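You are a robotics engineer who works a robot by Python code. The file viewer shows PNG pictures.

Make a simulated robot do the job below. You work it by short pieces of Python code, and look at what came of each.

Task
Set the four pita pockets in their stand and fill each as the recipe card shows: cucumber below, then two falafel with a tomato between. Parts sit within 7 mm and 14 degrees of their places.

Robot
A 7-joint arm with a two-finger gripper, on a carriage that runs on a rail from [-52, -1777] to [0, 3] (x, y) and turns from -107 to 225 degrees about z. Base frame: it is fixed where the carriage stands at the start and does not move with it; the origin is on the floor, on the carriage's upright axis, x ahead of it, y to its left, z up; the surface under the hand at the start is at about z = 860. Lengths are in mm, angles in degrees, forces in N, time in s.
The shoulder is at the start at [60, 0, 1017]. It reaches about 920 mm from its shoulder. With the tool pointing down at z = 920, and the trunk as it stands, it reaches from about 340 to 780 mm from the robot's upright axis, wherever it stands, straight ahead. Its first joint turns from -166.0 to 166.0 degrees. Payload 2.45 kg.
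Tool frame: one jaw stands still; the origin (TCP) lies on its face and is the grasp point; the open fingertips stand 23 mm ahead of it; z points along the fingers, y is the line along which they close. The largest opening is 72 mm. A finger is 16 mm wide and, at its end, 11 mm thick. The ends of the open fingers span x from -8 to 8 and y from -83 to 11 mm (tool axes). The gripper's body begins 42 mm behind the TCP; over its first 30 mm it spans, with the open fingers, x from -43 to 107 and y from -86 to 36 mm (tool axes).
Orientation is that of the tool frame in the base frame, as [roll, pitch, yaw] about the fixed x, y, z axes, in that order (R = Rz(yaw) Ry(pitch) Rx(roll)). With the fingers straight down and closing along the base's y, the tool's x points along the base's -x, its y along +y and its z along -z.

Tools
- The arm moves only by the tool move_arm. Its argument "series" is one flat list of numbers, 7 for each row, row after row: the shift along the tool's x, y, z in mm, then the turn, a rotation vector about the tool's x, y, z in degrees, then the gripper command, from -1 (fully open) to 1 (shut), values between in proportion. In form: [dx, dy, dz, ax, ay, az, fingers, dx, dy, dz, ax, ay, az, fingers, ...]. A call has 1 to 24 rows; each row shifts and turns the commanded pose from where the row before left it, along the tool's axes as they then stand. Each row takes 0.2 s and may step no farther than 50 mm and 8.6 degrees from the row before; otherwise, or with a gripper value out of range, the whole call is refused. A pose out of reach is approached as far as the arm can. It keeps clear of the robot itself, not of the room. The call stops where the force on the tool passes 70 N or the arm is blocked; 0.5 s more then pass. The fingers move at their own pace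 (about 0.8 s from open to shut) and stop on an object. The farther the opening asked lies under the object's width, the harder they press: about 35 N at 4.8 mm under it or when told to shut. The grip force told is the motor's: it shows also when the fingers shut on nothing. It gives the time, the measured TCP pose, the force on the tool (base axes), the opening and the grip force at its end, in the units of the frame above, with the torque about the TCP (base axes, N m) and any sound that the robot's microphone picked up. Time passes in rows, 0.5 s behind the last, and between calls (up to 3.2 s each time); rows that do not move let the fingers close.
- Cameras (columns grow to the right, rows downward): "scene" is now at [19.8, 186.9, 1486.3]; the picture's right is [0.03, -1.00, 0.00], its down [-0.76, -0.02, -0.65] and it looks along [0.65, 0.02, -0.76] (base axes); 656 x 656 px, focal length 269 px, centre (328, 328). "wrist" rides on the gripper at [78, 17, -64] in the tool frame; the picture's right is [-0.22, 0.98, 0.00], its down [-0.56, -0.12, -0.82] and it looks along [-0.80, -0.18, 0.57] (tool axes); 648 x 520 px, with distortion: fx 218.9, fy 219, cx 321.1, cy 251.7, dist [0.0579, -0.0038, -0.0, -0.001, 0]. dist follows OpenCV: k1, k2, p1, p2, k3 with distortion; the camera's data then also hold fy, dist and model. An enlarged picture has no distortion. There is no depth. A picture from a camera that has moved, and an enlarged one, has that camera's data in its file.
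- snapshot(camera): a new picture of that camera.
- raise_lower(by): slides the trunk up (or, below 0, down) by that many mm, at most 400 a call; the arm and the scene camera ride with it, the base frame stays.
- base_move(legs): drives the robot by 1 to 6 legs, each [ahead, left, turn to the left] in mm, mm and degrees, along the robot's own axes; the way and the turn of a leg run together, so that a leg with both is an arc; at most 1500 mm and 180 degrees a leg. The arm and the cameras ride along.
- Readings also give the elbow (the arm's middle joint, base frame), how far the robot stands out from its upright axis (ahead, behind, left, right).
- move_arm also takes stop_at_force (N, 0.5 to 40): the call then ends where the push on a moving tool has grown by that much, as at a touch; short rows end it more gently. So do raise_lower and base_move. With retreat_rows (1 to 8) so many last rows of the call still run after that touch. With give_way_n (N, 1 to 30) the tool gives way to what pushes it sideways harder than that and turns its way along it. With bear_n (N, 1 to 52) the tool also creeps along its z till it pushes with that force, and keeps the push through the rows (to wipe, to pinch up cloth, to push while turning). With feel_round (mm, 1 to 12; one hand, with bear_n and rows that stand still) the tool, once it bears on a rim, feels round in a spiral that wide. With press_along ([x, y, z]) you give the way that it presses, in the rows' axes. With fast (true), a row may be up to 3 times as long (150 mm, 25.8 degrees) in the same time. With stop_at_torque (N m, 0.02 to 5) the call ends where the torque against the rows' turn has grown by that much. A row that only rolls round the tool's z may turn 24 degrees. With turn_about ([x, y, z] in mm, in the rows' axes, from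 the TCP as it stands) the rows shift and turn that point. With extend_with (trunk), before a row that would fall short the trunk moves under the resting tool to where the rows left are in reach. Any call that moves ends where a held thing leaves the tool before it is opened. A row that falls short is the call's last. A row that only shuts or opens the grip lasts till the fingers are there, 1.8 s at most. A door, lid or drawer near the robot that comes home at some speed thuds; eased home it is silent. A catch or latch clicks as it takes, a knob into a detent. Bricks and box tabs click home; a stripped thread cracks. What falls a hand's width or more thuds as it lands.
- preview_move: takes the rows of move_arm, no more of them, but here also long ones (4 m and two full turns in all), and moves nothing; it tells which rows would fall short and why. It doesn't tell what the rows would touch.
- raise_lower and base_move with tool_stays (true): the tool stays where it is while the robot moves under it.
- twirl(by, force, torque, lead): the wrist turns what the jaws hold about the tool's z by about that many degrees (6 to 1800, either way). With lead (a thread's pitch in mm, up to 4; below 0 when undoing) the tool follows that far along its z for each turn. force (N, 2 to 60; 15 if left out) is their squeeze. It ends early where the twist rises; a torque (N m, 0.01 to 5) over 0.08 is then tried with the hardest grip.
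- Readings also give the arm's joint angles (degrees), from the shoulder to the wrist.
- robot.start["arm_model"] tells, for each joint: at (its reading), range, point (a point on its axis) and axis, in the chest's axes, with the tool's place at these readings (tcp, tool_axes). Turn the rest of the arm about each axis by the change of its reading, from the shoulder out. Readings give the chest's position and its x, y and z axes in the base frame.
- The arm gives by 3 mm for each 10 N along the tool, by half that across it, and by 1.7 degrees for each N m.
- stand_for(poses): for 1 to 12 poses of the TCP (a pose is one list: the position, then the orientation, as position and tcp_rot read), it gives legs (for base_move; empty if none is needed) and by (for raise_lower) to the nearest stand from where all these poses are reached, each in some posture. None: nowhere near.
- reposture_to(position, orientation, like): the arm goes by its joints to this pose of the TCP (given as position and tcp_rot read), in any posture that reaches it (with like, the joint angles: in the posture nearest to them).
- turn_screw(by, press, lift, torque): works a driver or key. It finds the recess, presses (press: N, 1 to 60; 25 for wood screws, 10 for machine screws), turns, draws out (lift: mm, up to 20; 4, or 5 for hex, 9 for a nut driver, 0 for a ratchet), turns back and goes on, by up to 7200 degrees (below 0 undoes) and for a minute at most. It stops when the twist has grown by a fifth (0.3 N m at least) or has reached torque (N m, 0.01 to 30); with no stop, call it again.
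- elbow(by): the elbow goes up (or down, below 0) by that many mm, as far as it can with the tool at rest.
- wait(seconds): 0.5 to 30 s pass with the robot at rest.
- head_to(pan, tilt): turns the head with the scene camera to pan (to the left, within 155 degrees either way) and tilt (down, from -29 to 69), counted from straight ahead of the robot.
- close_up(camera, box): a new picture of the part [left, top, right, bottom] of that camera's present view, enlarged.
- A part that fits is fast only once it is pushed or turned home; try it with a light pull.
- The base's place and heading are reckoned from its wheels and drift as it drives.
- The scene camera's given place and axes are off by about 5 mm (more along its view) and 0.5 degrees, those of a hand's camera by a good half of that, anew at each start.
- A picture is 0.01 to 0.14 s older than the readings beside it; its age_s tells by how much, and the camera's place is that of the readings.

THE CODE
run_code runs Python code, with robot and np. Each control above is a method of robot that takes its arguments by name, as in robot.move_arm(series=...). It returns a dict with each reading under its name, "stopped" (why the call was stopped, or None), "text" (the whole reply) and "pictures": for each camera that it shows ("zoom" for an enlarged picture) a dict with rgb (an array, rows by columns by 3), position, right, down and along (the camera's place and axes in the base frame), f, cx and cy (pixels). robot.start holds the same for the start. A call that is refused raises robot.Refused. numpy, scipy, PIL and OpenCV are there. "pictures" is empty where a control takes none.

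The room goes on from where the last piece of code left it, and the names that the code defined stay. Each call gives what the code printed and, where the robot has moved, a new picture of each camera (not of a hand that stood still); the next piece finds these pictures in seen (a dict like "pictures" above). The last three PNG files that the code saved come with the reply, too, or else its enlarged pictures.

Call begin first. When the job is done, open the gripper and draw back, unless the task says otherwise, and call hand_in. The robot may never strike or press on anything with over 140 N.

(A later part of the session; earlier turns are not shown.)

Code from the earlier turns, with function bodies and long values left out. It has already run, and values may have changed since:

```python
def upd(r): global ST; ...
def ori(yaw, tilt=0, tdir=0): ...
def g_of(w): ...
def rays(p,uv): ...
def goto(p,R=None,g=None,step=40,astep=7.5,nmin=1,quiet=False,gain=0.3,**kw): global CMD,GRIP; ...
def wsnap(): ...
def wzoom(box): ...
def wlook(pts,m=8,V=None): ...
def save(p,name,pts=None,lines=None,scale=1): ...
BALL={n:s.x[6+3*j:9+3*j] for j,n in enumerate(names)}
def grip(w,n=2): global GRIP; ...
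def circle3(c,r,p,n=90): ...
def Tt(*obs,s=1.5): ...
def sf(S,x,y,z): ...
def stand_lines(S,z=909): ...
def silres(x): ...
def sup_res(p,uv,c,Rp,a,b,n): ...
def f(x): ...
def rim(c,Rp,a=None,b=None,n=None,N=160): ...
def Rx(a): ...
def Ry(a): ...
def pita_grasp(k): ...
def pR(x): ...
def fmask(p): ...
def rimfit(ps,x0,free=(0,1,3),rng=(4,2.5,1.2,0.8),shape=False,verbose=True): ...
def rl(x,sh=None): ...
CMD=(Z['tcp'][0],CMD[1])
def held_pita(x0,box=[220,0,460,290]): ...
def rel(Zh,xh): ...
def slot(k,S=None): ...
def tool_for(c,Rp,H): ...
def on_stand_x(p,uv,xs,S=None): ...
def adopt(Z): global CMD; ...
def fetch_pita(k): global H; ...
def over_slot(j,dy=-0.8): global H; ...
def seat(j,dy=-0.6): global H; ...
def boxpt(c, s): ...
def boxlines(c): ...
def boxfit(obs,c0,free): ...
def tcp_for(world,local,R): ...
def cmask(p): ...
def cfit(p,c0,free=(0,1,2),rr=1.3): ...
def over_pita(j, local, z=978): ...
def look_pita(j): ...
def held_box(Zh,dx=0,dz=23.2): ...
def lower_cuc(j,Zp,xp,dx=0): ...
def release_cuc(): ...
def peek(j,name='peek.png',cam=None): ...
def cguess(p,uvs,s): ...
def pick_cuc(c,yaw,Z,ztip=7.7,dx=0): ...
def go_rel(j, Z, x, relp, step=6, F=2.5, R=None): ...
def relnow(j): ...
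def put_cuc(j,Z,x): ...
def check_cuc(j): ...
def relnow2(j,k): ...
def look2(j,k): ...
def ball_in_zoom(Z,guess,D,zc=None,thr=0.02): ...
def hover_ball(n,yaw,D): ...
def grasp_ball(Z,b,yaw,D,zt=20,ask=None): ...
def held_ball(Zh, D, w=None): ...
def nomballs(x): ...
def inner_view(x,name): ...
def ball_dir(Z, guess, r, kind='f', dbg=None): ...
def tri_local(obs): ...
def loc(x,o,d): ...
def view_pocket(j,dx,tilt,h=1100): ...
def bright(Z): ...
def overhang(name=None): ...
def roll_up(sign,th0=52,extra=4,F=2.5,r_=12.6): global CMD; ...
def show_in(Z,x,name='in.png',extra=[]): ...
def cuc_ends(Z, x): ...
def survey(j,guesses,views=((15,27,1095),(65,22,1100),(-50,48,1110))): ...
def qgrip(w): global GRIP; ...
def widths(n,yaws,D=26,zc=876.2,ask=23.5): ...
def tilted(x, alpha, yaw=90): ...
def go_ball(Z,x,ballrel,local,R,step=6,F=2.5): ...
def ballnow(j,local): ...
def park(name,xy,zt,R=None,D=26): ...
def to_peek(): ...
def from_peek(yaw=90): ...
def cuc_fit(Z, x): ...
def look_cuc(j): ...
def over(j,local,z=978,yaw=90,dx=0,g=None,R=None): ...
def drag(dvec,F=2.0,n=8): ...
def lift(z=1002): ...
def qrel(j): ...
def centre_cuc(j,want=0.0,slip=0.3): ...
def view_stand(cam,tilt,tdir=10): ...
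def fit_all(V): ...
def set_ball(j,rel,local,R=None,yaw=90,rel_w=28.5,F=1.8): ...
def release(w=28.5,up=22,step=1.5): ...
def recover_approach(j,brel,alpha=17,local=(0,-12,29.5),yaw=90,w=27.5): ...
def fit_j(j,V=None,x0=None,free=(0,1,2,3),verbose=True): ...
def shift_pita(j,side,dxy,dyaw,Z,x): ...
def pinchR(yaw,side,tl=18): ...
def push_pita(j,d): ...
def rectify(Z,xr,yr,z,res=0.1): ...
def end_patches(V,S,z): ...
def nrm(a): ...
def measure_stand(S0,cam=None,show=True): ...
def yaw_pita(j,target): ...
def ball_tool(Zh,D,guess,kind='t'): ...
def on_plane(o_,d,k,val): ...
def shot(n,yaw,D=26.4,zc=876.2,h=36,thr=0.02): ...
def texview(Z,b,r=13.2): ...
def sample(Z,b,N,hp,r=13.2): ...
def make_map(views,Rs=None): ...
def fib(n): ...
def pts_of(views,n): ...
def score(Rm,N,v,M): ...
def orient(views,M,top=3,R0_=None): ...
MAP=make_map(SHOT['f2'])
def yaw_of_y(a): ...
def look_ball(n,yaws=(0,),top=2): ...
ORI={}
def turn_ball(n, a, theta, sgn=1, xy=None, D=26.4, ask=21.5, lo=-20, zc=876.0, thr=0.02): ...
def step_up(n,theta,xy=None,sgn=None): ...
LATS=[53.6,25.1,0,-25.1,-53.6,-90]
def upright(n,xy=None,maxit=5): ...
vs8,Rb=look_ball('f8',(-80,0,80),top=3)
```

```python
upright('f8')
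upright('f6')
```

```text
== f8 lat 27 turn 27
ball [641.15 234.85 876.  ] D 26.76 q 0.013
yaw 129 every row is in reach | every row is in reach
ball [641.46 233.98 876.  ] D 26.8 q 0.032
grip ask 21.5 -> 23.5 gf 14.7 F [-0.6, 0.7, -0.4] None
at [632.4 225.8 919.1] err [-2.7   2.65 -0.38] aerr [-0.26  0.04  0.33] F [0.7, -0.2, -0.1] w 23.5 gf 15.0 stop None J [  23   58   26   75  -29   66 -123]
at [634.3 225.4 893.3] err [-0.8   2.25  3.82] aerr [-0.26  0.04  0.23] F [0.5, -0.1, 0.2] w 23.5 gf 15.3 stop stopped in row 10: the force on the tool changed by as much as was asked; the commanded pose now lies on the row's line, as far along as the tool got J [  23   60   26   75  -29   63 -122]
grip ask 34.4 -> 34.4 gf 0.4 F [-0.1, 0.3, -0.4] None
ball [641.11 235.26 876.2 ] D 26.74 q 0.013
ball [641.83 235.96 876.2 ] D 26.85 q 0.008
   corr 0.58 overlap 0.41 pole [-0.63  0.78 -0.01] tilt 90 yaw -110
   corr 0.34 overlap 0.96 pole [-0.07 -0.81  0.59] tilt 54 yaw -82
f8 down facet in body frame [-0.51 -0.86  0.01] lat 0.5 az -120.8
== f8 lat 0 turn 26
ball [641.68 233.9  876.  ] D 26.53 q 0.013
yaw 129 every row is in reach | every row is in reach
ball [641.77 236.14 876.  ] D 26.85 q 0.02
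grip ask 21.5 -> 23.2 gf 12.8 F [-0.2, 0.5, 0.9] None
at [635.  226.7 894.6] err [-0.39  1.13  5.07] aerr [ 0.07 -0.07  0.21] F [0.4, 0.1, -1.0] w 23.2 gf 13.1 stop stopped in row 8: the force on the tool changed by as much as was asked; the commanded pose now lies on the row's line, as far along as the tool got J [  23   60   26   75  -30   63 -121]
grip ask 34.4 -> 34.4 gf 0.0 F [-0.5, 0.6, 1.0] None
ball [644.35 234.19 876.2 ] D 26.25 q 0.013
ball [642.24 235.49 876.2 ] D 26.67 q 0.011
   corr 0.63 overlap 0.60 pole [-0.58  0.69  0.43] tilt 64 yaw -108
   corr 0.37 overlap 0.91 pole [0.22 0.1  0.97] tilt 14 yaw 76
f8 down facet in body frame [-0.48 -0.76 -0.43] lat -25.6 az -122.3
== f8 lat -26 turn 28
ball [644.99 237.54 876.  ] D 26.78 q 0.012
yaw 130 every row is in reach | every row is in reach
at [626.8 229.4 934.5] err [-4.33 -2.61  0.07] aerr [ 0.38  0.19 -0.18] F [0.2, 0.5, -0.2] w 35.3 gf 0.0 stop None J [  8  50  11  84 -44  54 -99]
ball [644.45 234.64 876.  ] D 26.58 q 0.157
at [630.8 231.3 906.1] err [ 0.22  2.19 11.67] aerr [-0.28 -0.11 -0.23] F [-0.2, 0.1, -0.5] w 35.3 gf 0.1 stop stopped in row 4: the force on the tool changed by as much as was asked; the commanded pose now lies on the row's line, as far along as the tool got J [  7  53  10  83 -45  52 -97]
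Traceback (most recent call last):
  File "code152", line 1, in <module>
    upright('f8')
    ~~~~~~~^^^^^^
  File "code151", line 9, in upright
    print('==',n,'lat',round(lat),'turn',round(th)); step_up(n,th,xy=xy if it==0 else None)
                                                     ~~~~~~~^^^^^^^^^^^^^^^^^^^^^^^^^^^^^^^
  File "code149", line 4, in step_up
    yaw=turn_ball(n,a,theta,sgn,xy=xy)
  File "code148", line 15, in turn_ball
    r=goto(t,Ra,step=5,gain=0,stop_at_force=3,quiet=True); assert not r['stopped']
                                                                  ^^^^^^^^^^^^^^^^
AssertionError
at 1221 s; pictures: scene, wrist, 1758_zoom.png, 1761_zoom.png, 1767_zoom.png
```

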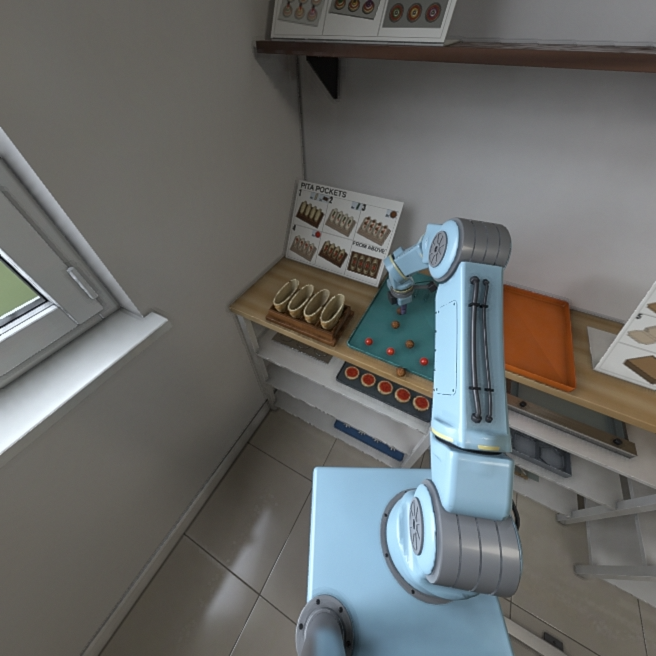

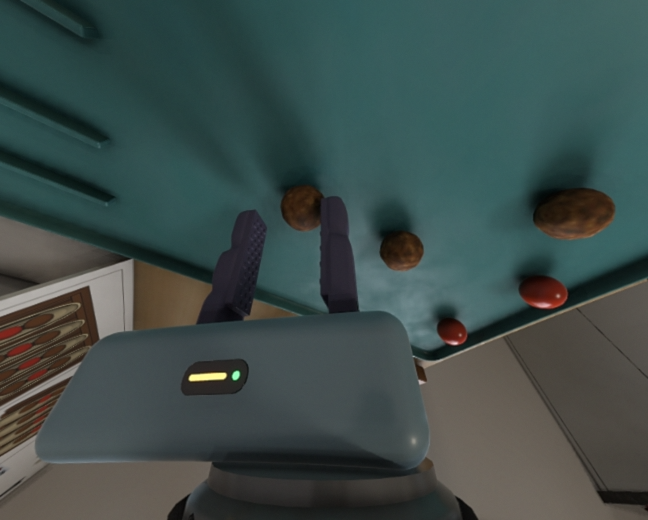

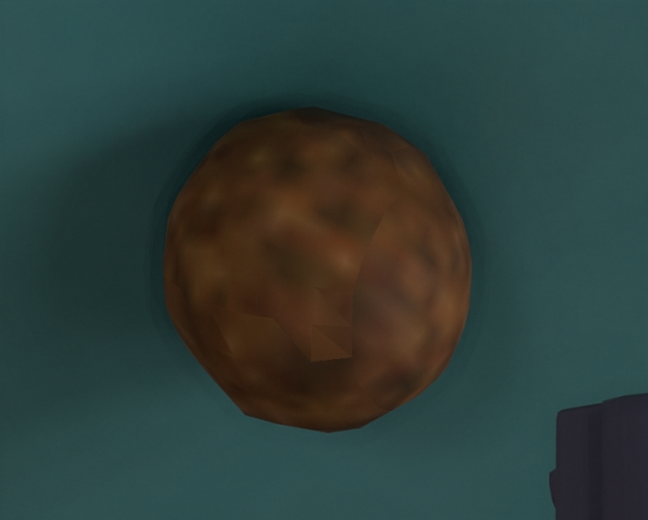

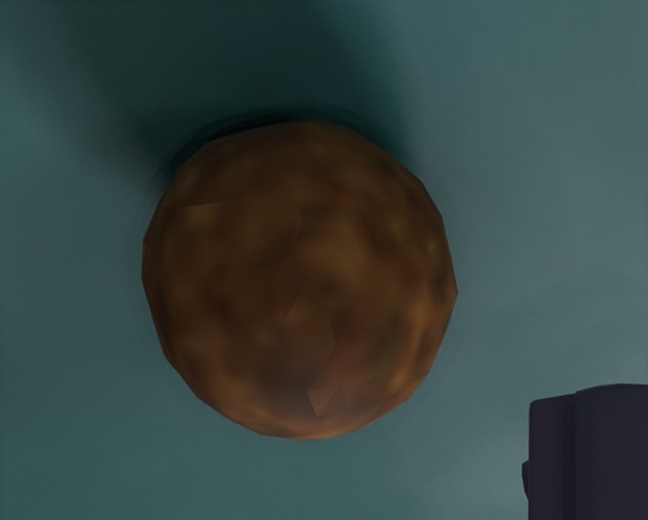

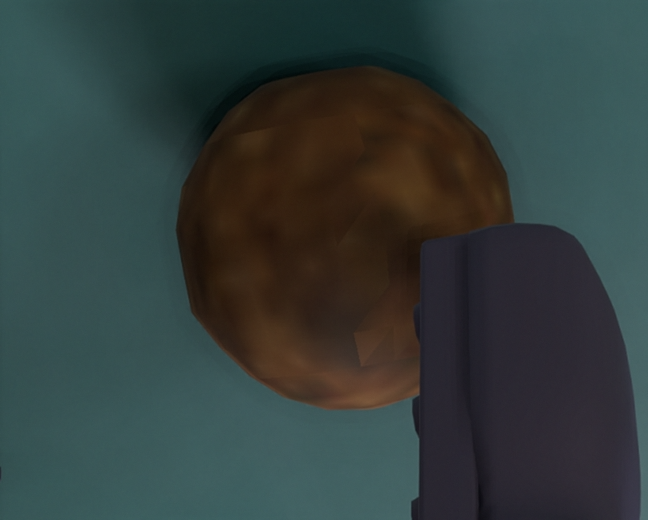

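```python
p,R=CMD; goto(p+[0,0,30],R,step=8,gain=0.1,quiet=True)
def fit_ball(b,D,zc,thr=0.02):
    V=wsnap(); Z=wlook(circle3(b,D/2+7,V),2,V); b,q=ball_in_zoom(Z,b,D,zc,thr); return Z,b,q
def approach_ball(b,Ra,L,D=26.4,zc=876.0,thr=0.02,clear=1.0):
    # L: where the ball is to lie in the tool frame; y of L is the distance to the fixed pad
    side=Ra[:,1]; t=tcp_for(b,L,Ra); ax=Ra[:,2]
    goto(t+side*7-ax*45,Ra,g=g_of(D+17),gain=0.15,step=20,quiet=True); goto(t+side*7-ax*24,Ra,gain=0.15,step=10,quiet=True)
    Z,b,q=fit_ball(b,D,zc,thr); adopt(Z); t=tcp_for(b,L,Ra)
    r=goto(t+side*6-ax*4,Ra,step=5,gain=0,stop_at_force=3,quiet=True); assert not r['stopped']
    Z,b,q=fit_ball(b,D,zc,thr); adopt(Z); assert q<0.1; t=tcp_for(b,L,Ra)
    r=goto(t+side*clear,Ra,step=2,gain=0,stop_at_force=3,quiet=True); assert not r['stopped']
    return b,t
def turn_ball(n,a,theta,sgn=1,xy=None,D=26.4,ask=21.5,lo=-20,zc=876.0,thr=0.02):
    yaw=yaw_of_y(sgn*np.array(a)); Rv=ori(yaw); hi=max(lo+theta,theta/2); lo_=hi-theta
    g0,g1=(lo_,hi) if sgn>0 else (hi,lo_)
    Ra,Rb=Rv@Ry(g0),Rv@Ry(g1); L=np.array([0,-D/2*0.9,19])
    Z,b=shot(n,yaw,D,zc,thr=thr)
    b,t=approach_ball(b,Ra,L,D,zc,thr,clear=1.5)
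    r=grip(ask); assert r['grasp_force']>3; L[1]=-r['width']/2
    goto(t+[0,0,25],Ra,step=8,gain=0.1,quiet=True)
    bb=b.copy()
    if xy is not None: bb[:2]=xy
    t=tcp_for(bb,L,Rb); goto(t+[0,0,25],Rb,gain=0.15,step=20,quiet=True); goto(t+[0,0,6],Rb,gain=0.1,step=8,quiet=True,stop_at_force=3)
    r=goto(t+[0,0,-5],Rb,step=1.0,gain=0,stop_at_force=1.8,quiet=True)
    grip(D+8,n=1); p,_=CMD
    goto(p+Rb@np.array([0,2,0]),Rb,gain=0,quiet=True); goto(p+Rb@np.array([0,2,0])+[0,0,40],Rb,step=10,gain=0.1,quiet=True)
    goto(CMD[0]+[0,0,10],Rv,gain=0.15,quiet=True); BALL[n]=bb; return yaw
vs,Rb=look_ball('f8',(130,50))
upright('f8')
upright('f6')
```

```text
ball [644.23 236.94 876.2 ] D 26.79 q 0.012
ball [643.14 237.12 876.2 ] D 26.42 q 0.011
   corr 0.64 overlap 0.59 pole [-0.58  0.69  0.43] tilt 64 yaw -108
   corr 0.36 overlap 0.91 pole [0.22 0.09 0.97] tilt 14 yaw 76
== f8 lat -26 turn 28
ball [643.96 236.11 876.  ] D 26.64 q 0.014
ball [644.22 237.15 876.  ] D 26.79 q 0.009
ball [643.5  236.23 876.  ] D 26.74 q 0.031
grip ask 21.5 -> 23.3 gf 12.9 F [0.4, 0.7, 0.2] None
at [637.  225.3 893.8] err [-0.48  0.05  4.37] aerr [-0.23 -0.06  0.32] F [0.0, -0.4, 0.1] w 23.3 gf 12.5 stop stopped in row 9: the force on the tool changed by as much as was asked; the commanded pose now lies on the row's line, as far along as the tool got J [  24   61   27   74  -31   65 -123]
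grip ask 34.4 -> 34.2 gf 0.0 F [1.0, 0.8, 0.4] None
ball [645.11 236.21 876.2 ] D 26.63 q 0.01
ball [644.91 236.39 876.2 ] D 26.83 q 0.011
   corr 0.66 overlap 0.79 pole [-0.39  0.45  0.81] tilt 36 yaw -107
   corr 0.37 overlap 0.77 pole [-0.58 -0.82  0.03] tilt 88 yaw 0
f8 down facet in body frame [-0.32 -0.5  -0.81] lat -53.8 az -122.4
== f8 lat -54 turn 34
ball [644.75 236.6  876.  ] D 26.71 q 0.01
ball [645.23 236.48 876.  ] D 26.92 q 0.01
at [624.4 230.2 900.3] err [-2.86  0.26  2.32] aerr [ 0.13 -0.14 -0.18] F [-0.3, 0.9, 0.0] w 43.2 gf 0.0 stop None J [  5  53   8  86 -48  48 -92]
ball [644.45 235.25 876.  ] D 26.64 q 0.029
grip ask 21.5 -> 23.3 gf 12.9 F [0.0, 0.8, 0.1] None
at [638.4 224.9 894. ] err [-0.87  1.48  4.84] aerr [-0.2   0.08  0.22] F [-0.1, 0.2, 0.0] w 23.3 gf 13.4 stop stopped in row 10: the force on the tool changed by as much as was asked; the commanded pose now lies on the row's line, as far along as the tool got J [  25   62   29   71  -30   68 -126]
grip ask 34.4 -> 34.7 gf 0.6 F [0.7, 0.0, -0.2] None
ball [646.03 235.82 876.2 ] D 26.6 q 0.013
ball [645.13 236.66 876.2 ] D 26.75 q 0.01
   corr 0.69 overlap 0.97 pole [ 0.01 -0.01  1.  ] tilt 0 yaw -107
   corr 0.69 overlap 0.21 pole [-0.33  0.87 -0.38] tilt 112 yaw -178
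f8 down facet in body frame [ 0.    0.01 -1.  ] lat -89.5 az 58.0
== f6 lat 2 turn 28
ball [515.61 169.34 876.  ] D 26.4 q 0.009
ball [515.42 169.54 876.  ] D 26.01 q 0.011
ball [515.51 169.84 876.  ] D 26.29 q 0.011
grip ask 21.5 -> 23.1 gf 13.2 F [0.4, 1.1, 0.2] None
at [503.2 173.9 894.7] err [-0.8  -0.58  5.25] aerr [ 0.19 -0.1   0.2 ] F [0.1, -0.3, 0.2] w 23.1 gf 13.1 stop stopped in row 8: the force on the tool changed by as much as was asked; the commanded pose now lies on the row's line, as far along as the tool got J [  2  43   0 110 -32  40 -58]
grip ask 34.4 -> 34.5 gf 0.1 F [-0.3, 0.6, -0.2] None
ball [515.17 170.04 876.2 ] D 26.38 q 0.011
ball [515.02 171.18 876.2 ] D 26.49 q 0.007
   corr 0.78 overlap 0.76 pole [-0.01 -0.9   0.43] tilt 64 yaw 33
f6 down facet in body frame [-0.49 -0.76 -0.43] lat -25.6 az -122.8
== f6 lat -26 turn 28
ball [515.49 168.7  876.  ] D 26.19 q 0.011
ball [515.65 170.93 876.  ] D 26.81 q 0.015
ball [516.17 169.33 876.  ] D 26.29 q 0.014
grip ask 21.5 -> 23.3 gf 12.8 F [0.3, 0.0, -0.6] None
at [503.9 173.  895.2] err [-0.65 -0.98  5.76] aerr [ 0.08 -0.   -0.17] F [0.2, 0.0, 0.5] w 23.3 gf 13.2 stop stopped in row 9: the force on the tool changed by as much as was asked; the commanded pose now lies on the row's line, as far along as the tool got J [  0  43  -2 110 -30  40 -60]
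grip ask 34.4 -> 34.2 gf 0.4 F [-0.2, -0.2, 0.2] None
ball [515.63 169.47 876.2 ] D 26.72 q 0.013
ball [516.81 169.44 876.2 ] D 26.95 q 0.009
   corr 0.78 overlap 0.90 pole [-0.   -0.61  0.79] tilt 37 yaw 32
   corr 0.41 overlap 0.62 pole [-0.89  0.44 -0.13] tilt 97 yaw 122
f6 down facet in body frame [-0.32 -0.51 -0.79] lat -52.6 az -122.3
== f6 lat -53 turn 35
ball [517.07 169.62 876.  ] D 26.81 q 0.013
ball [516.88 169.38 876.  ] D 26.52 q 0.014
ball [516.16 169.34 876.  ] D 26.53 q 0.014
grip ask 21.5 -> 23.6 gf 15.7 F [-0.1, -0.5, -0.5] None
at [502.8 175.8 891.7] err [-1.6  0.6  2.6] aerr [ 0.    0.19 -0.17] F [0.5, -0.4, 0.5] w 23.4 gf 15.9 stop stopped in row 11: the force on the tool changed by as much as was asked; the commanded pose now lies on the row's line, as far along as the tool got J [ -4  45  -6 108 -30  42 -60]
grip ask 34.4 -> 34.3 gf 0.0 F [0.5, 0.1, 0.4] None
ball [516.6  170.41 876.2 ] D 26.79 q 0.012
ball [516.52 170.61 876.2 ] D 26.76 q 0.01
   corr 0.82 overlap 0.98 pole [ 0.02 -0.01  1.  ] tilt 1 yaw 32
   corr 0.36 overlap 0.90 pole [-0.91  0.03  0.42] tilt 65 yaw 26
f6 down facet in body frame [ 0.01 -0.02 -1.  ] lat -88.7 az -64.6
at 1328 s; pictures: scene, wrist, 1891_zoom.png, 1904_zoom.png, 1907_zoom.png
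```

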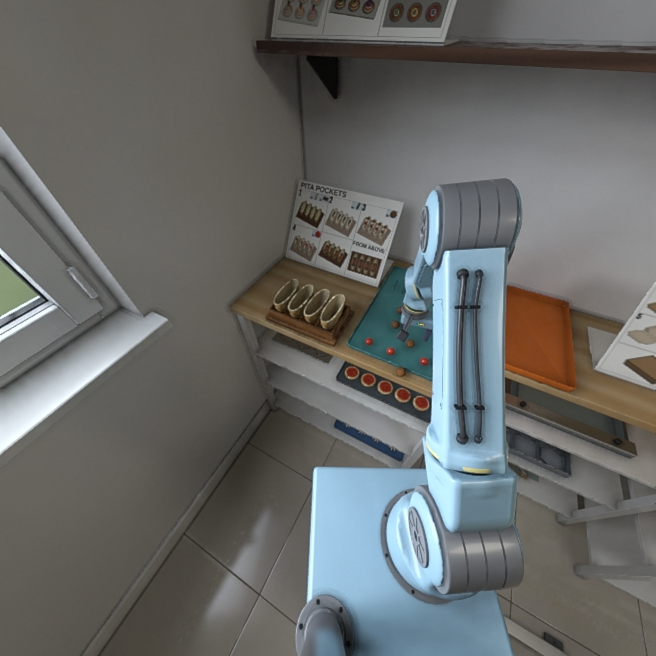

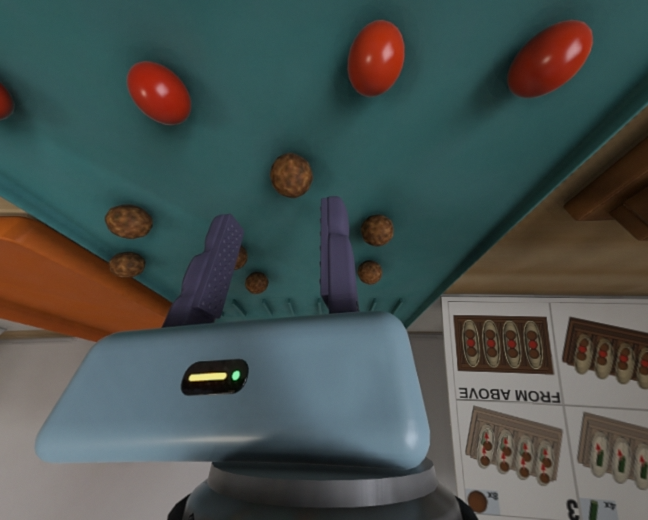

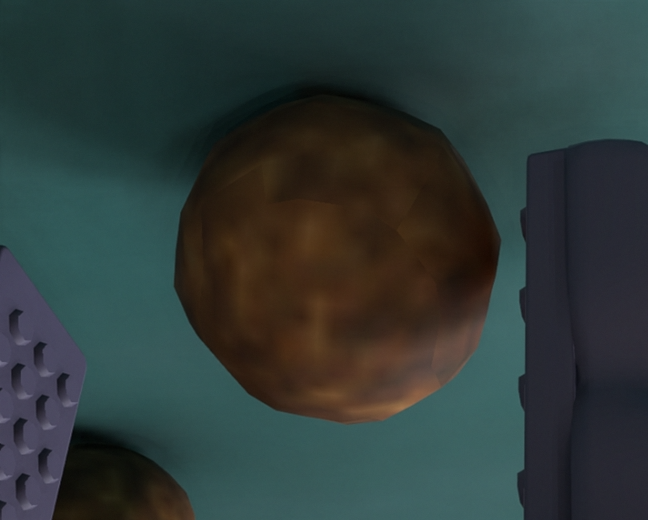

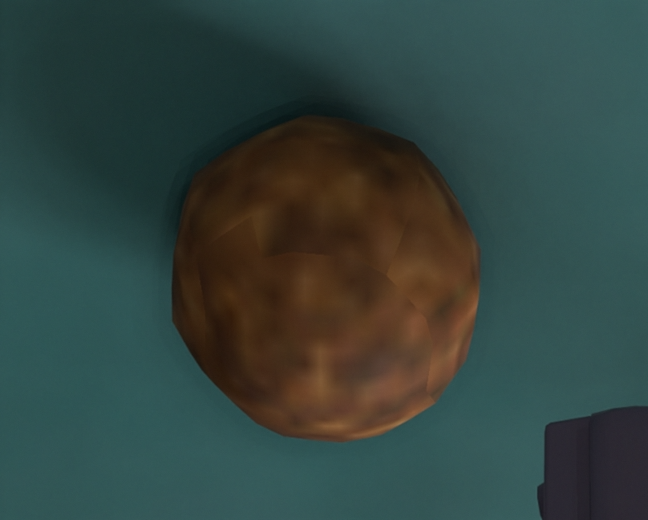

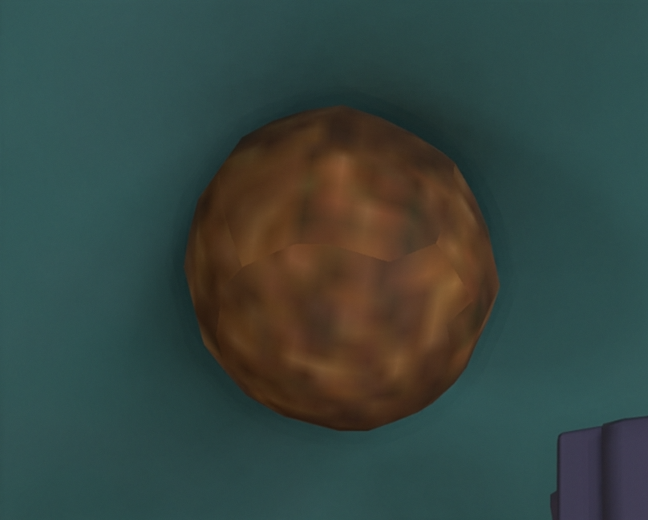

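```python
def hover_at(b,yaw,h=36):
    R=ori(yaw); p,Rc_=CMD; t=tcp_for(b,[0,-22,20],R)
    if p[2]<950: goto([p[0],p[1],960],Rc_,step=15,gain=0.15,quiet=True)
    goto([t[0],t[1],960],R,g=g_of(50),gain=0.15,quiet=True); goto(t+[0,0,h],R,step=25,gain=0.15,quiet=True)
    V=wsnap(); return wlook(circle3(b,30,V),2,V)
Z7=hover_at(BALL['f7'],0); save(bright(Z7),'a.png',lines=[circle3(BALL['f7'],13.2,Z7)])
Z3=hover_at([619,-17,876.2],-90); save(bright(Z3),'b.png',lines=[circle3([619,-17,876.2],13.2,Z3)])
```

```text
at 1336 s; pictures: scene, wrist, a.png, b.png
```

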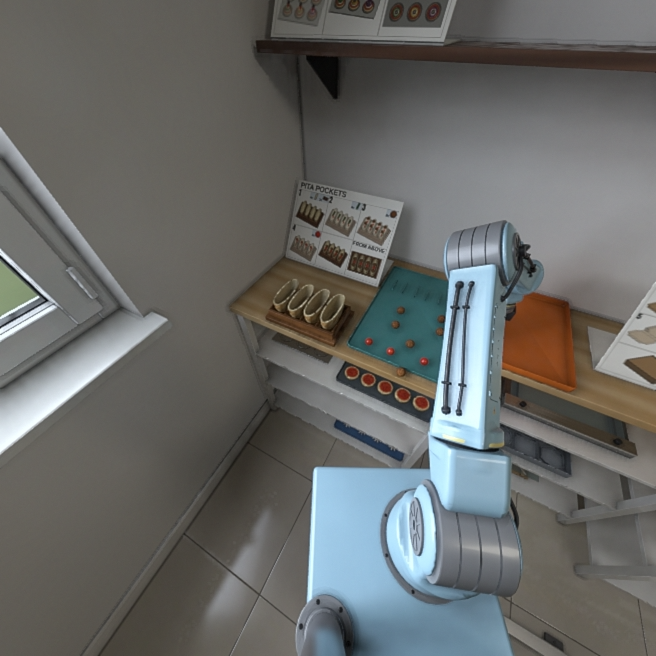

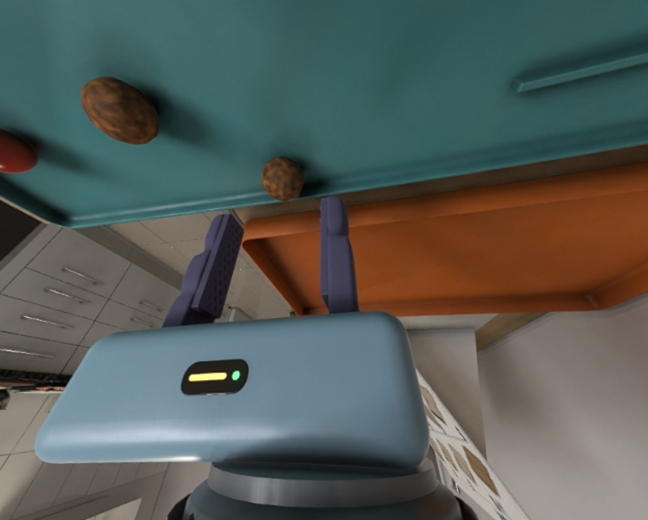

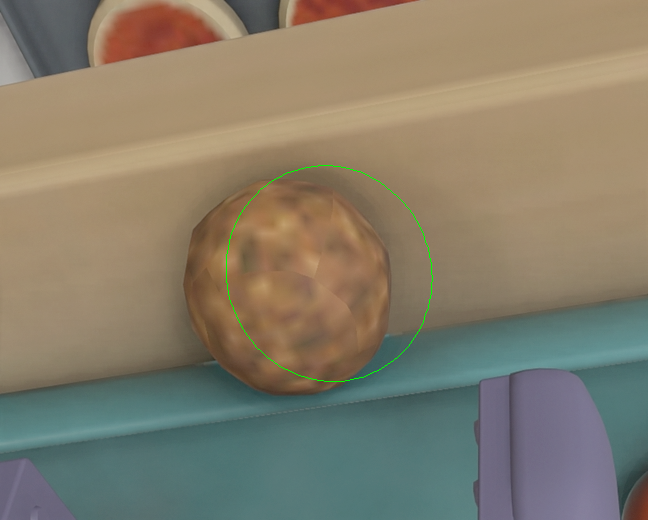

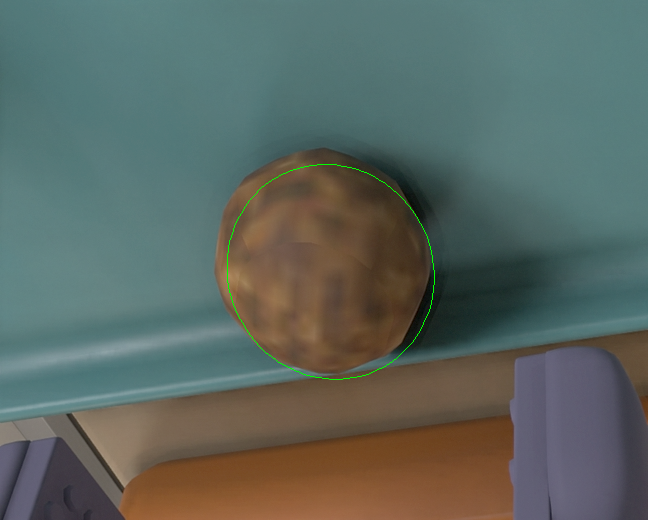

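```python
def px_ball(Z,u,v,zc):
    d=rays(Z,np.array([[u,v]],float))[0]; o=np.array(Z['position']); return o+d*(zc-o[2])/d[2]
b3=px_ball(Z3,322,261,876.2); b7=px_ball(Z7,288,287,872.6); print(b3,b7)
R3=orient([(Z3,b3)],MAP,top=1)[2]; R7=orient([(Z7,b7)],MAP,top=1)[2]
def body_yaw(Rc): return np.degrees(np.arctan2(Rc[1,0]-Rc[0,1],Rc[0,0]+Rc[1,1]))
def near_yaw(psi,want,phase): return want+((psi+phase-want+22.5)%45-22.5)
print(near_yaw(body_yaw(R3),-90,-31.8),near_yaw(body_yaw(R7),0,-31.8))
```

```text
[618.47 -14.71 876.2 ] [408.22 166.1  872.6 ]
   corr 0.79 overlap 0.96 pole [-0.01 -0.04  1.  ] tilt 2 yaw 65
   corr 0.95 overlap 0.97 pole [0.03 0.   1.  ] tilt 2 yaw -49
-101.66980869030454 9.218649766820022
at 1336 s; pictures: none, as the robot has not moved
```

```python
def simple_pick(Z,b,yaw,zt=22,ask=21.5,gap=14.5):
    R=ori(yaw); adopt(Z); t=tcp_for(b,[0,-gap,zt],R)
    r=goto(t+R[:,1]*2+[0,0,18],R,g=g_of(36),step=8,gain=0,stop_at_force=3,quiet=True); assert not r['stopped']
    r=goto(t+R[:,1]*1,R,step=3,gain=0,stop_at_force=3,quiet=True); assert not r['stopped']
    Zh=wzoom([255,150,345,250]); save(bright(Zh),'h.png',lines=[circle3(b,13.2,Zh)]); return t,R
t,R=simple_pick(Z3,b3,-97)
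```

```text
at [630.6 -17.6 899.3] err [-3.25 -1.    1.1 ] aerr [-0.17  0.22  0.2 ] F [0.3, -0.4, 0.2] w 36.5 gf 0.1 stop None J [  5  58 -40  89  28  59  44]
at 1339 s; pictures: scene, wrist, h.png
```

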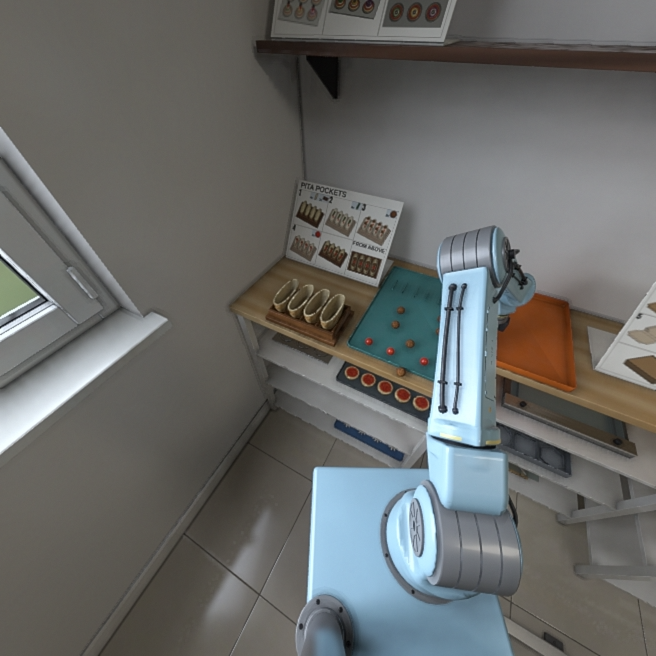

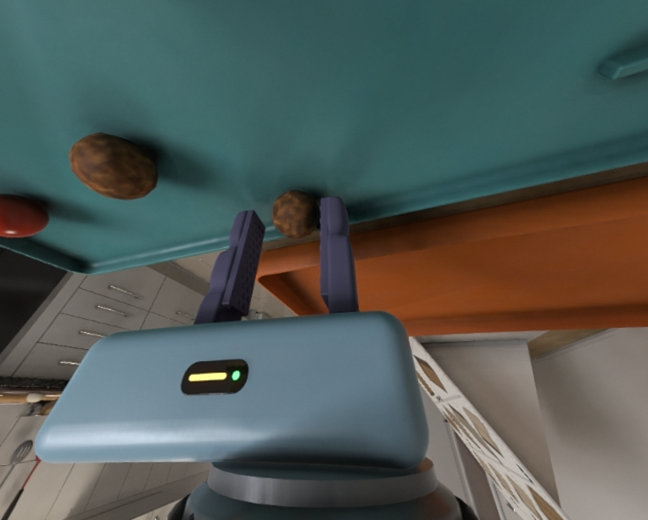

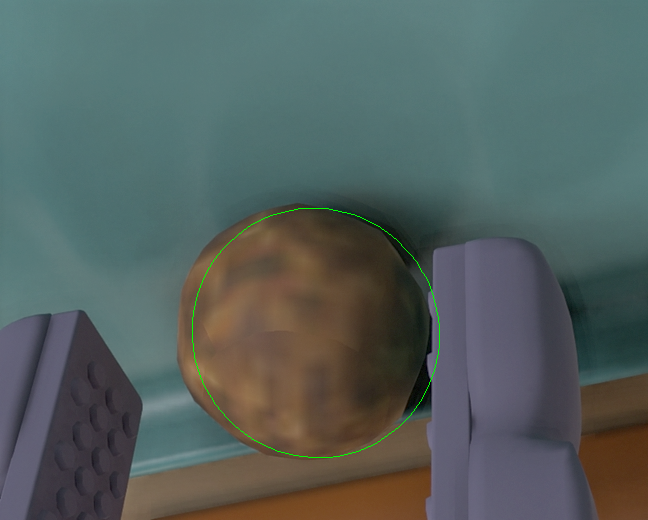

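```python
r=grip(21.5); assert r['grasp_force']>4
p,R=CMD; goto(p+[0,0,30],R,step=8,gain=0.1,quiet=True)
park('f3',[640,170],22,R=ori(-45))
vs,Rb=look_ball('f3',(-45,30),top=1)
Z7=hover_at(b7,0); b7=Z7['position']+0; o_,d,g,info=ball_dir(Z7,px_ball(Z7,324,262,872.6),13.2); b7=on_plane(o_,d,2,872.6); print(b7,info)
save(bright(Z7),'a.png',lines=[circle3(b7,13.2,Z7)])
```

```text
grip ask 21.5 -> 23.7 gf 14.6 F [-0.4, -0.5, 0.2] None
at [ 645.4  181.4 1003.3] err [-2.98  3.02 -1.7 ] aerr [-0.14 -0.42  0.1 ] F [0.3, 0.3, -1.0] w 23.7 gf 15.4 stop None J [ -7  49 -31  77   7  71  22]
at [646.3 179.1 898.9] err [-2.08  0.72  5.7 ] aerr [ 0.   -0.28  0.1 ] F [0.2, -0.7, 0.8] w 23.7 gf 14.9 stop stopped in row 8: the force on the tool changed by as much as was asked; the commanded pose now lies on the row's line, as far along as the tool got J [ -5  57 -28  80  15  58  23]
grip ask 34 -> 33.4 gf 0.0 F [0.4, 0.3, 0.6] None
ball [638.48 173.81 876.2 ] D 26.45 q 0.013
ball [638.64 172.65 876.2 ] D 26.56 q 0.011
   corr 0.76 overlap 0.98 pole [ 0.01 -0.01  1.  ] tilt 1 yaw 122
[408.19 168.09 872.6 ] (90, np.float64(13.4), 0.15)
at 1359 s; pictures: scene, wrist, a.png
```

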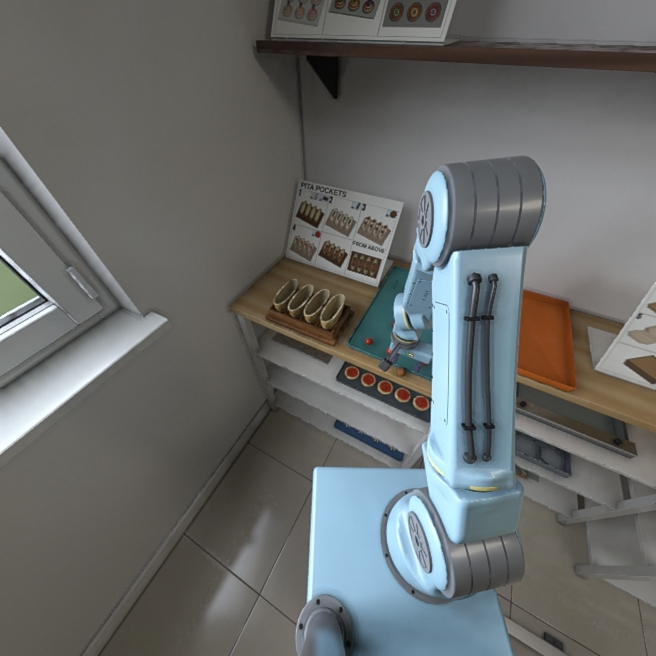

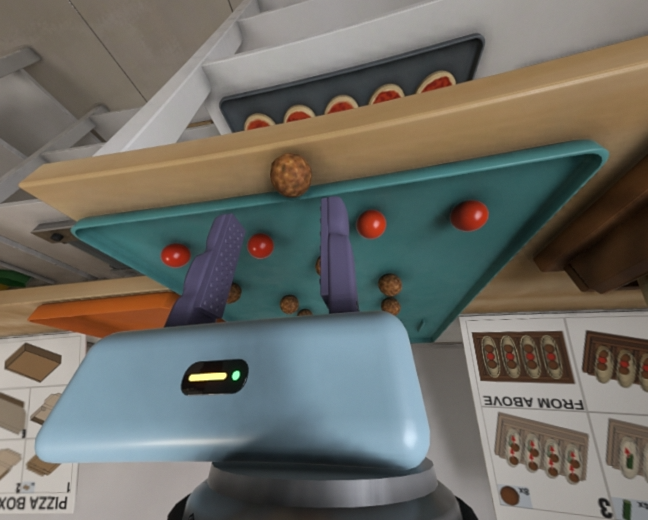

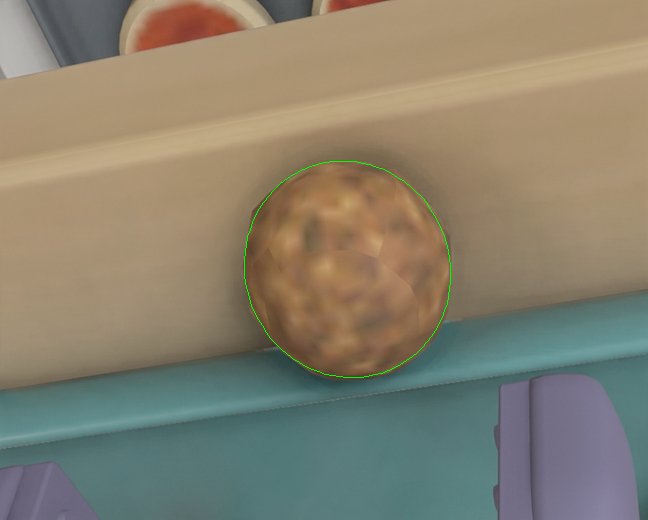

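```python
t,R=simple_pick(Z7,b7,6,zt=21.5)
```

```text
at 1362 s; pictures: scene, wrist, h.png
```

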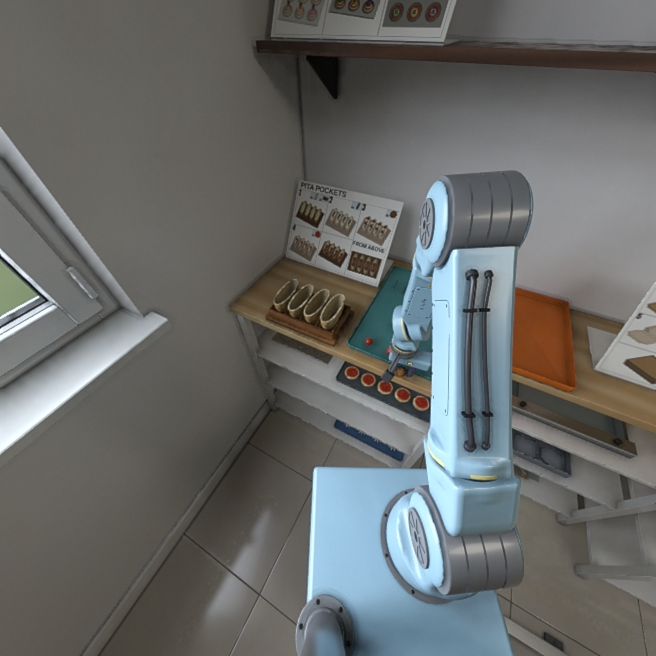

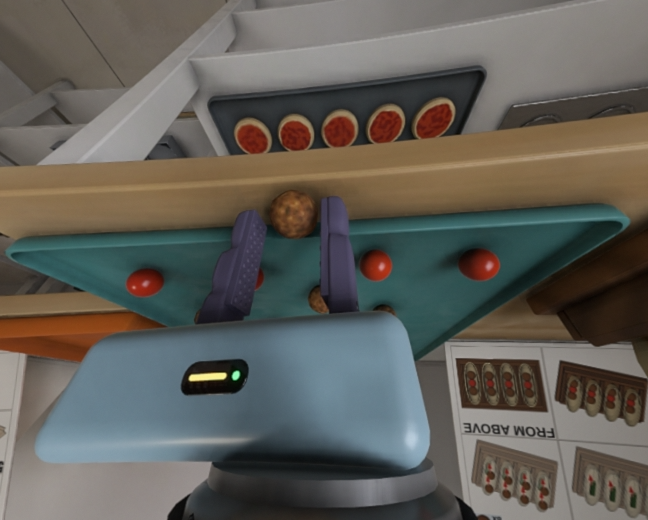

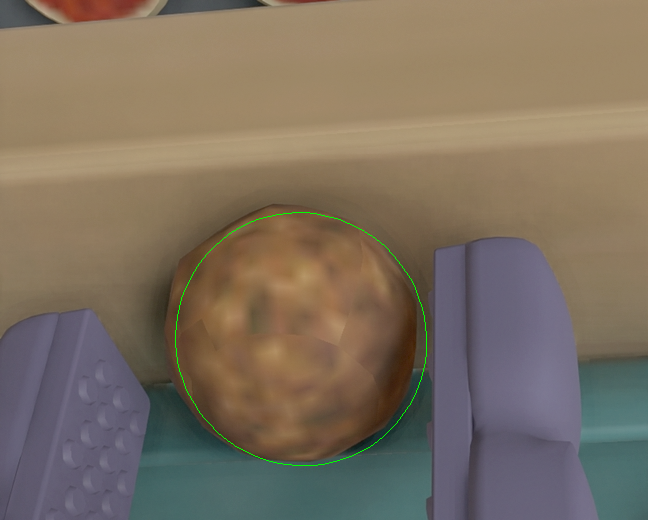

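```python
p,R=CMD; goto(p-R[:,1]*1.5,R,gain=0,quiet=True)
r=grip(21.5); assert r['grasp_force']>4
p,R=CMD; goto(p+[0,0,35],R,step=8,gain=0.1,quiet=True)
park('f7',[536,104],21.5,R=ori(6))
vs,Rb=look_ball('f7',(6,80),top=1)
def twidths(n,yaws,ask=19.3):
    Z,b=shot(n,yaws[0],23.0,874.8,thr=0.15); out=[]
    b,t=approach_ball(b,ori(yaws[0]),np.array([0,-11.2,18]),23.0,874.8,0.15,clear=2.5)
    for i,yaw in enumerate(yaws):
        R=ori(yaw); t=tcp_for(b,[0,-11.2,18],R)
        goto(t+R[:,1]*2.8,R,g=g_of(32),step=8,astep=6,gain=0,stop_at_force=3,quiet=True)
        goto(t+R[:,1]*0.5,R,gain=0,quiet=True)
        r=qgrip(ask); w=np.mean([r['width']]+[upd(robot.wait(seconds=0.5))['width']])
        out.append((yaw,round(w,1),r['grasp_force']))
        b=CMD[0]+R@np.array([0,-w/2-0.2,18]); b[2]=874.8
        qgrip(32); goto(CMD[0]+R[:,1]*2.8,R,gain=0,quiet=True)
    goto(CMD[0]+[0,0,45],R,step=15,gain=0.1,quiet=True); BALL[n]=b.copy()
    A=np.array(out); M=np.stack([np.ones(len(A)),np.cos(np.radians(8*A[:,0])),np.sin(np.radians(8*A[:,0]))],1); c=np.linalg.lstsq(M,A[:,1],rcond=None)[0]
    ph=np.degrees(np.arctan2(c[2],c[1]))/8
    print(n,[(int(a),float(b_),float(c_)) for a,b_,c_ in out],'corner yaw',round(ph,1),'amp',round(np.hypot(c[1],c[2]),2),'res',np.abs(M@c-A[:,1]).max().round(2)); TPH[n]=ph; return out
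TPH={}
twidths('t2',[34,45,56,68,79,90]);
```

```text
grip ask 21.5 -> 23.4 gf 16.3 F [-0.4, -0.3, 0.0] None
at [533.2 115.8 897.4] err [-1.58  0.16  4.7 ] aerr [-0.01  0.1  -0.2 ] F [0.1, -0.6, 0.7] w 23.4 gf 16.2 stop stopped in row 9: the force on the tool changed by as much as was asked; the commanded pose now lies on the row's line, as far along as the tool got J [  6  43 -12 110   9  34 -19]
grip ask 34 -> 33.7 gf 0.2 F [-0.6, -0.4, -0.2] None
ball [537.07 106.22 876.2 ] D 26.59 q 0.012
ball [537.16 106.55 876.2 ] D 26.75 q 0.014
   corr 0.94 overlap 0.98 pole [ 0.01 -0.01  1.  ] tilt 1 yaw -52
ball [462.46 215.11 874.8 ] D 22.9 q 0.012
ball [463.8  215.14 874.8 ] D 23.28 q 0.014
at [451.4 231.1 894.5] err [-2.78  1.7  -2.3 ] aerr [-0.25  0.19  0.  ] F [0.2, 0.8, 0.2] w 39.8 gf 0.1 stop None J [ -6  40  -5 118   1  27 -21]
ball [461.99 216.29 874.8 ] D 22.35 q 0.022
t2 [(34, 20.3, 12.0), (45, 21.0, 16.3), (56, 22.0, 19.2), (68, 21.2, 15.2), (79, 20.5, 9.7), (90, 21.2, 16.0)] corner yaw 12.0 amp 0.8 res 0.11
at 1413 s; pictures: scene, wrist, 1968_zoom.png, 1972_zoom.png, 1975_zoom.png
```

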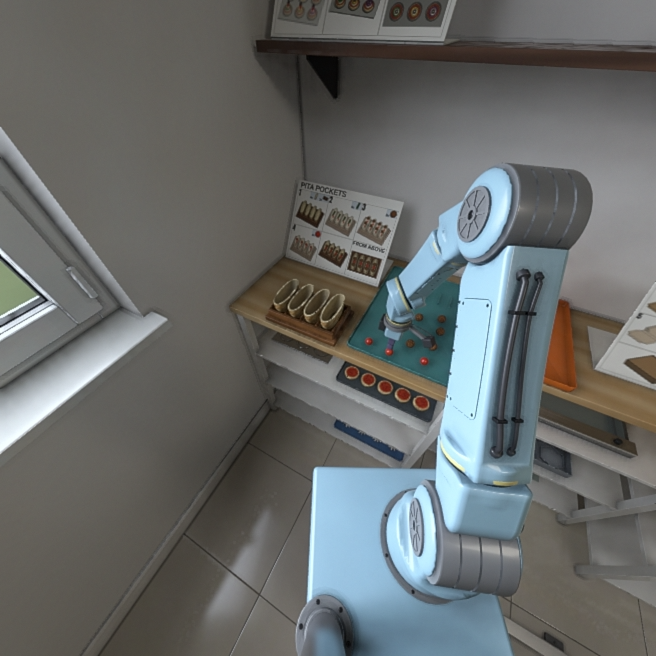

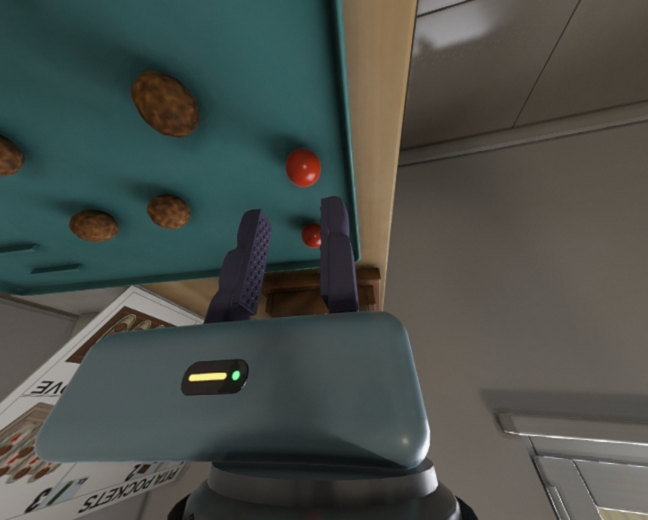

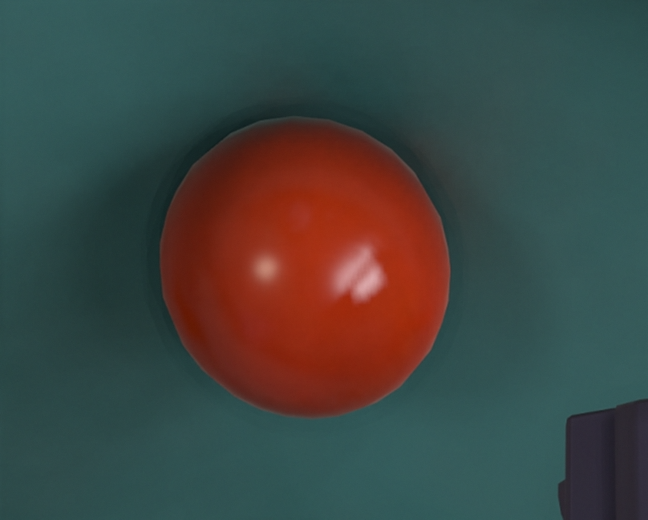

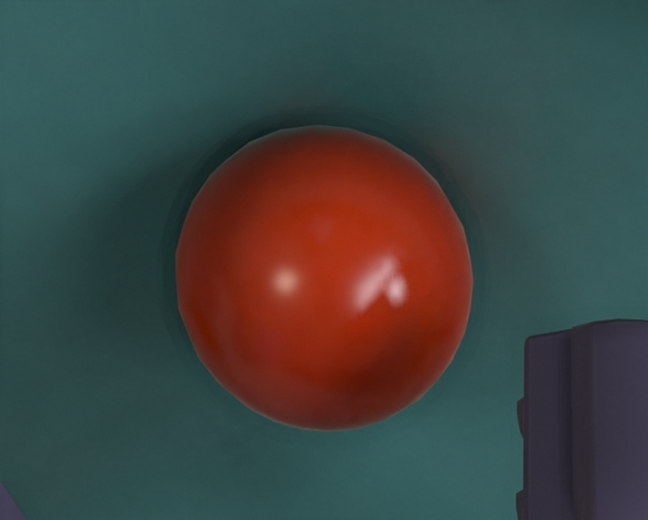

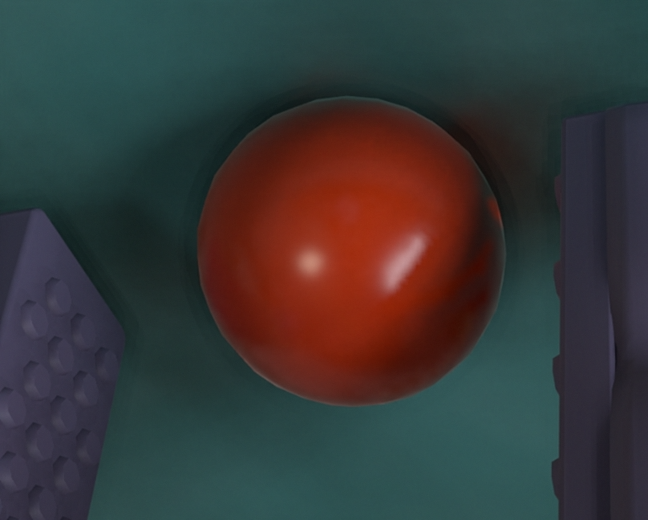

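```python
twidths('t3',[34,45,56,68,79]); twidths('t4',[34,45,56,68,79]); twidths('t1',[-22,-11,0,11,22,34,45,56,68,79,90,101,112,135]);
```

```text
at [459.1 131.4 949.8] err [ 2.3  -3.13 -0.2 ] aerr [0.17 0.11 0.  ] F [0.6, -0.6, -0.2] w 50.2 gf 0.0 stop None J [  7  30  -4 123  -3  31 -32]
ball [471.39 116.94 874.8 ] D 23.26 q 0.013
ball [471.87 115.87 874.8 ] D 23.12 q 0.016
ball [471.34 115.06 874.8 ] D 22.19 q 0.036
t3 [(34, 21.5, 15.3), (45, 21.5, 19.0), (56, 21.2, 14.8), (68, 20.4, 9.4), (79, 21.2, 15.8)] corner yaw -1.4 amp 0.57 res 0.24
ball [468.92  31.87 874.8 ] D 23.17 q 0.013
ball [468.47  29.93 874.8 ] D 22.91 q 0.014
ball [467.6   31.09 874.8 ] D 22.36 q 0.029
at [448.6  33.7 940.2] err [-1.98 -2.28  2.4 ] aerr [-0.31 -0.04  0.1 ] F [0.1, -0.6, 1.2] w 32.4 gf 0.1 stop None J [ 33  30  11 128 -22  27 -70]
t4 [(34, 21.3, 15.1), (45, 21.6, 17.3), (56, 21.3, 15.8), (68, 20.6, 9.3), (79, 21.2, 15.7)] corner yaw 0.1 amp 0.5 res 0.1
ball [470.72 287.51 874.8 ] D 23.1 q 0.006
ball [469.93 287.01 874.8 ] D 22.9 q 0.006
ball [470.28 287.14 874.8 ] D 22.89 q 0.006
t1 [(-22, 20.8, 10.9), (-11, 20.5, 9.7), (0, 21.0, 14.2), (11, 21.6, 18.8), (22, 21.2, 15.2), (34, 20.2, 9.4), (45, 21.3, 16.2), (56, 21.9, 18.8), (68, 21.0, 15.4), (79, 20.3, 9.5), (90, 21.2, 15.8), (101, 21.6, 17.8), (112, 21.6, 16.5), (135, 21.0, 14.9)] corner yaw 11.4 amp 0.69 res 0.45
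at 1540 s; pictures: scene, wrist, 2104_zoom.png, 2108_zoom.png, 2111_zoom.png
```

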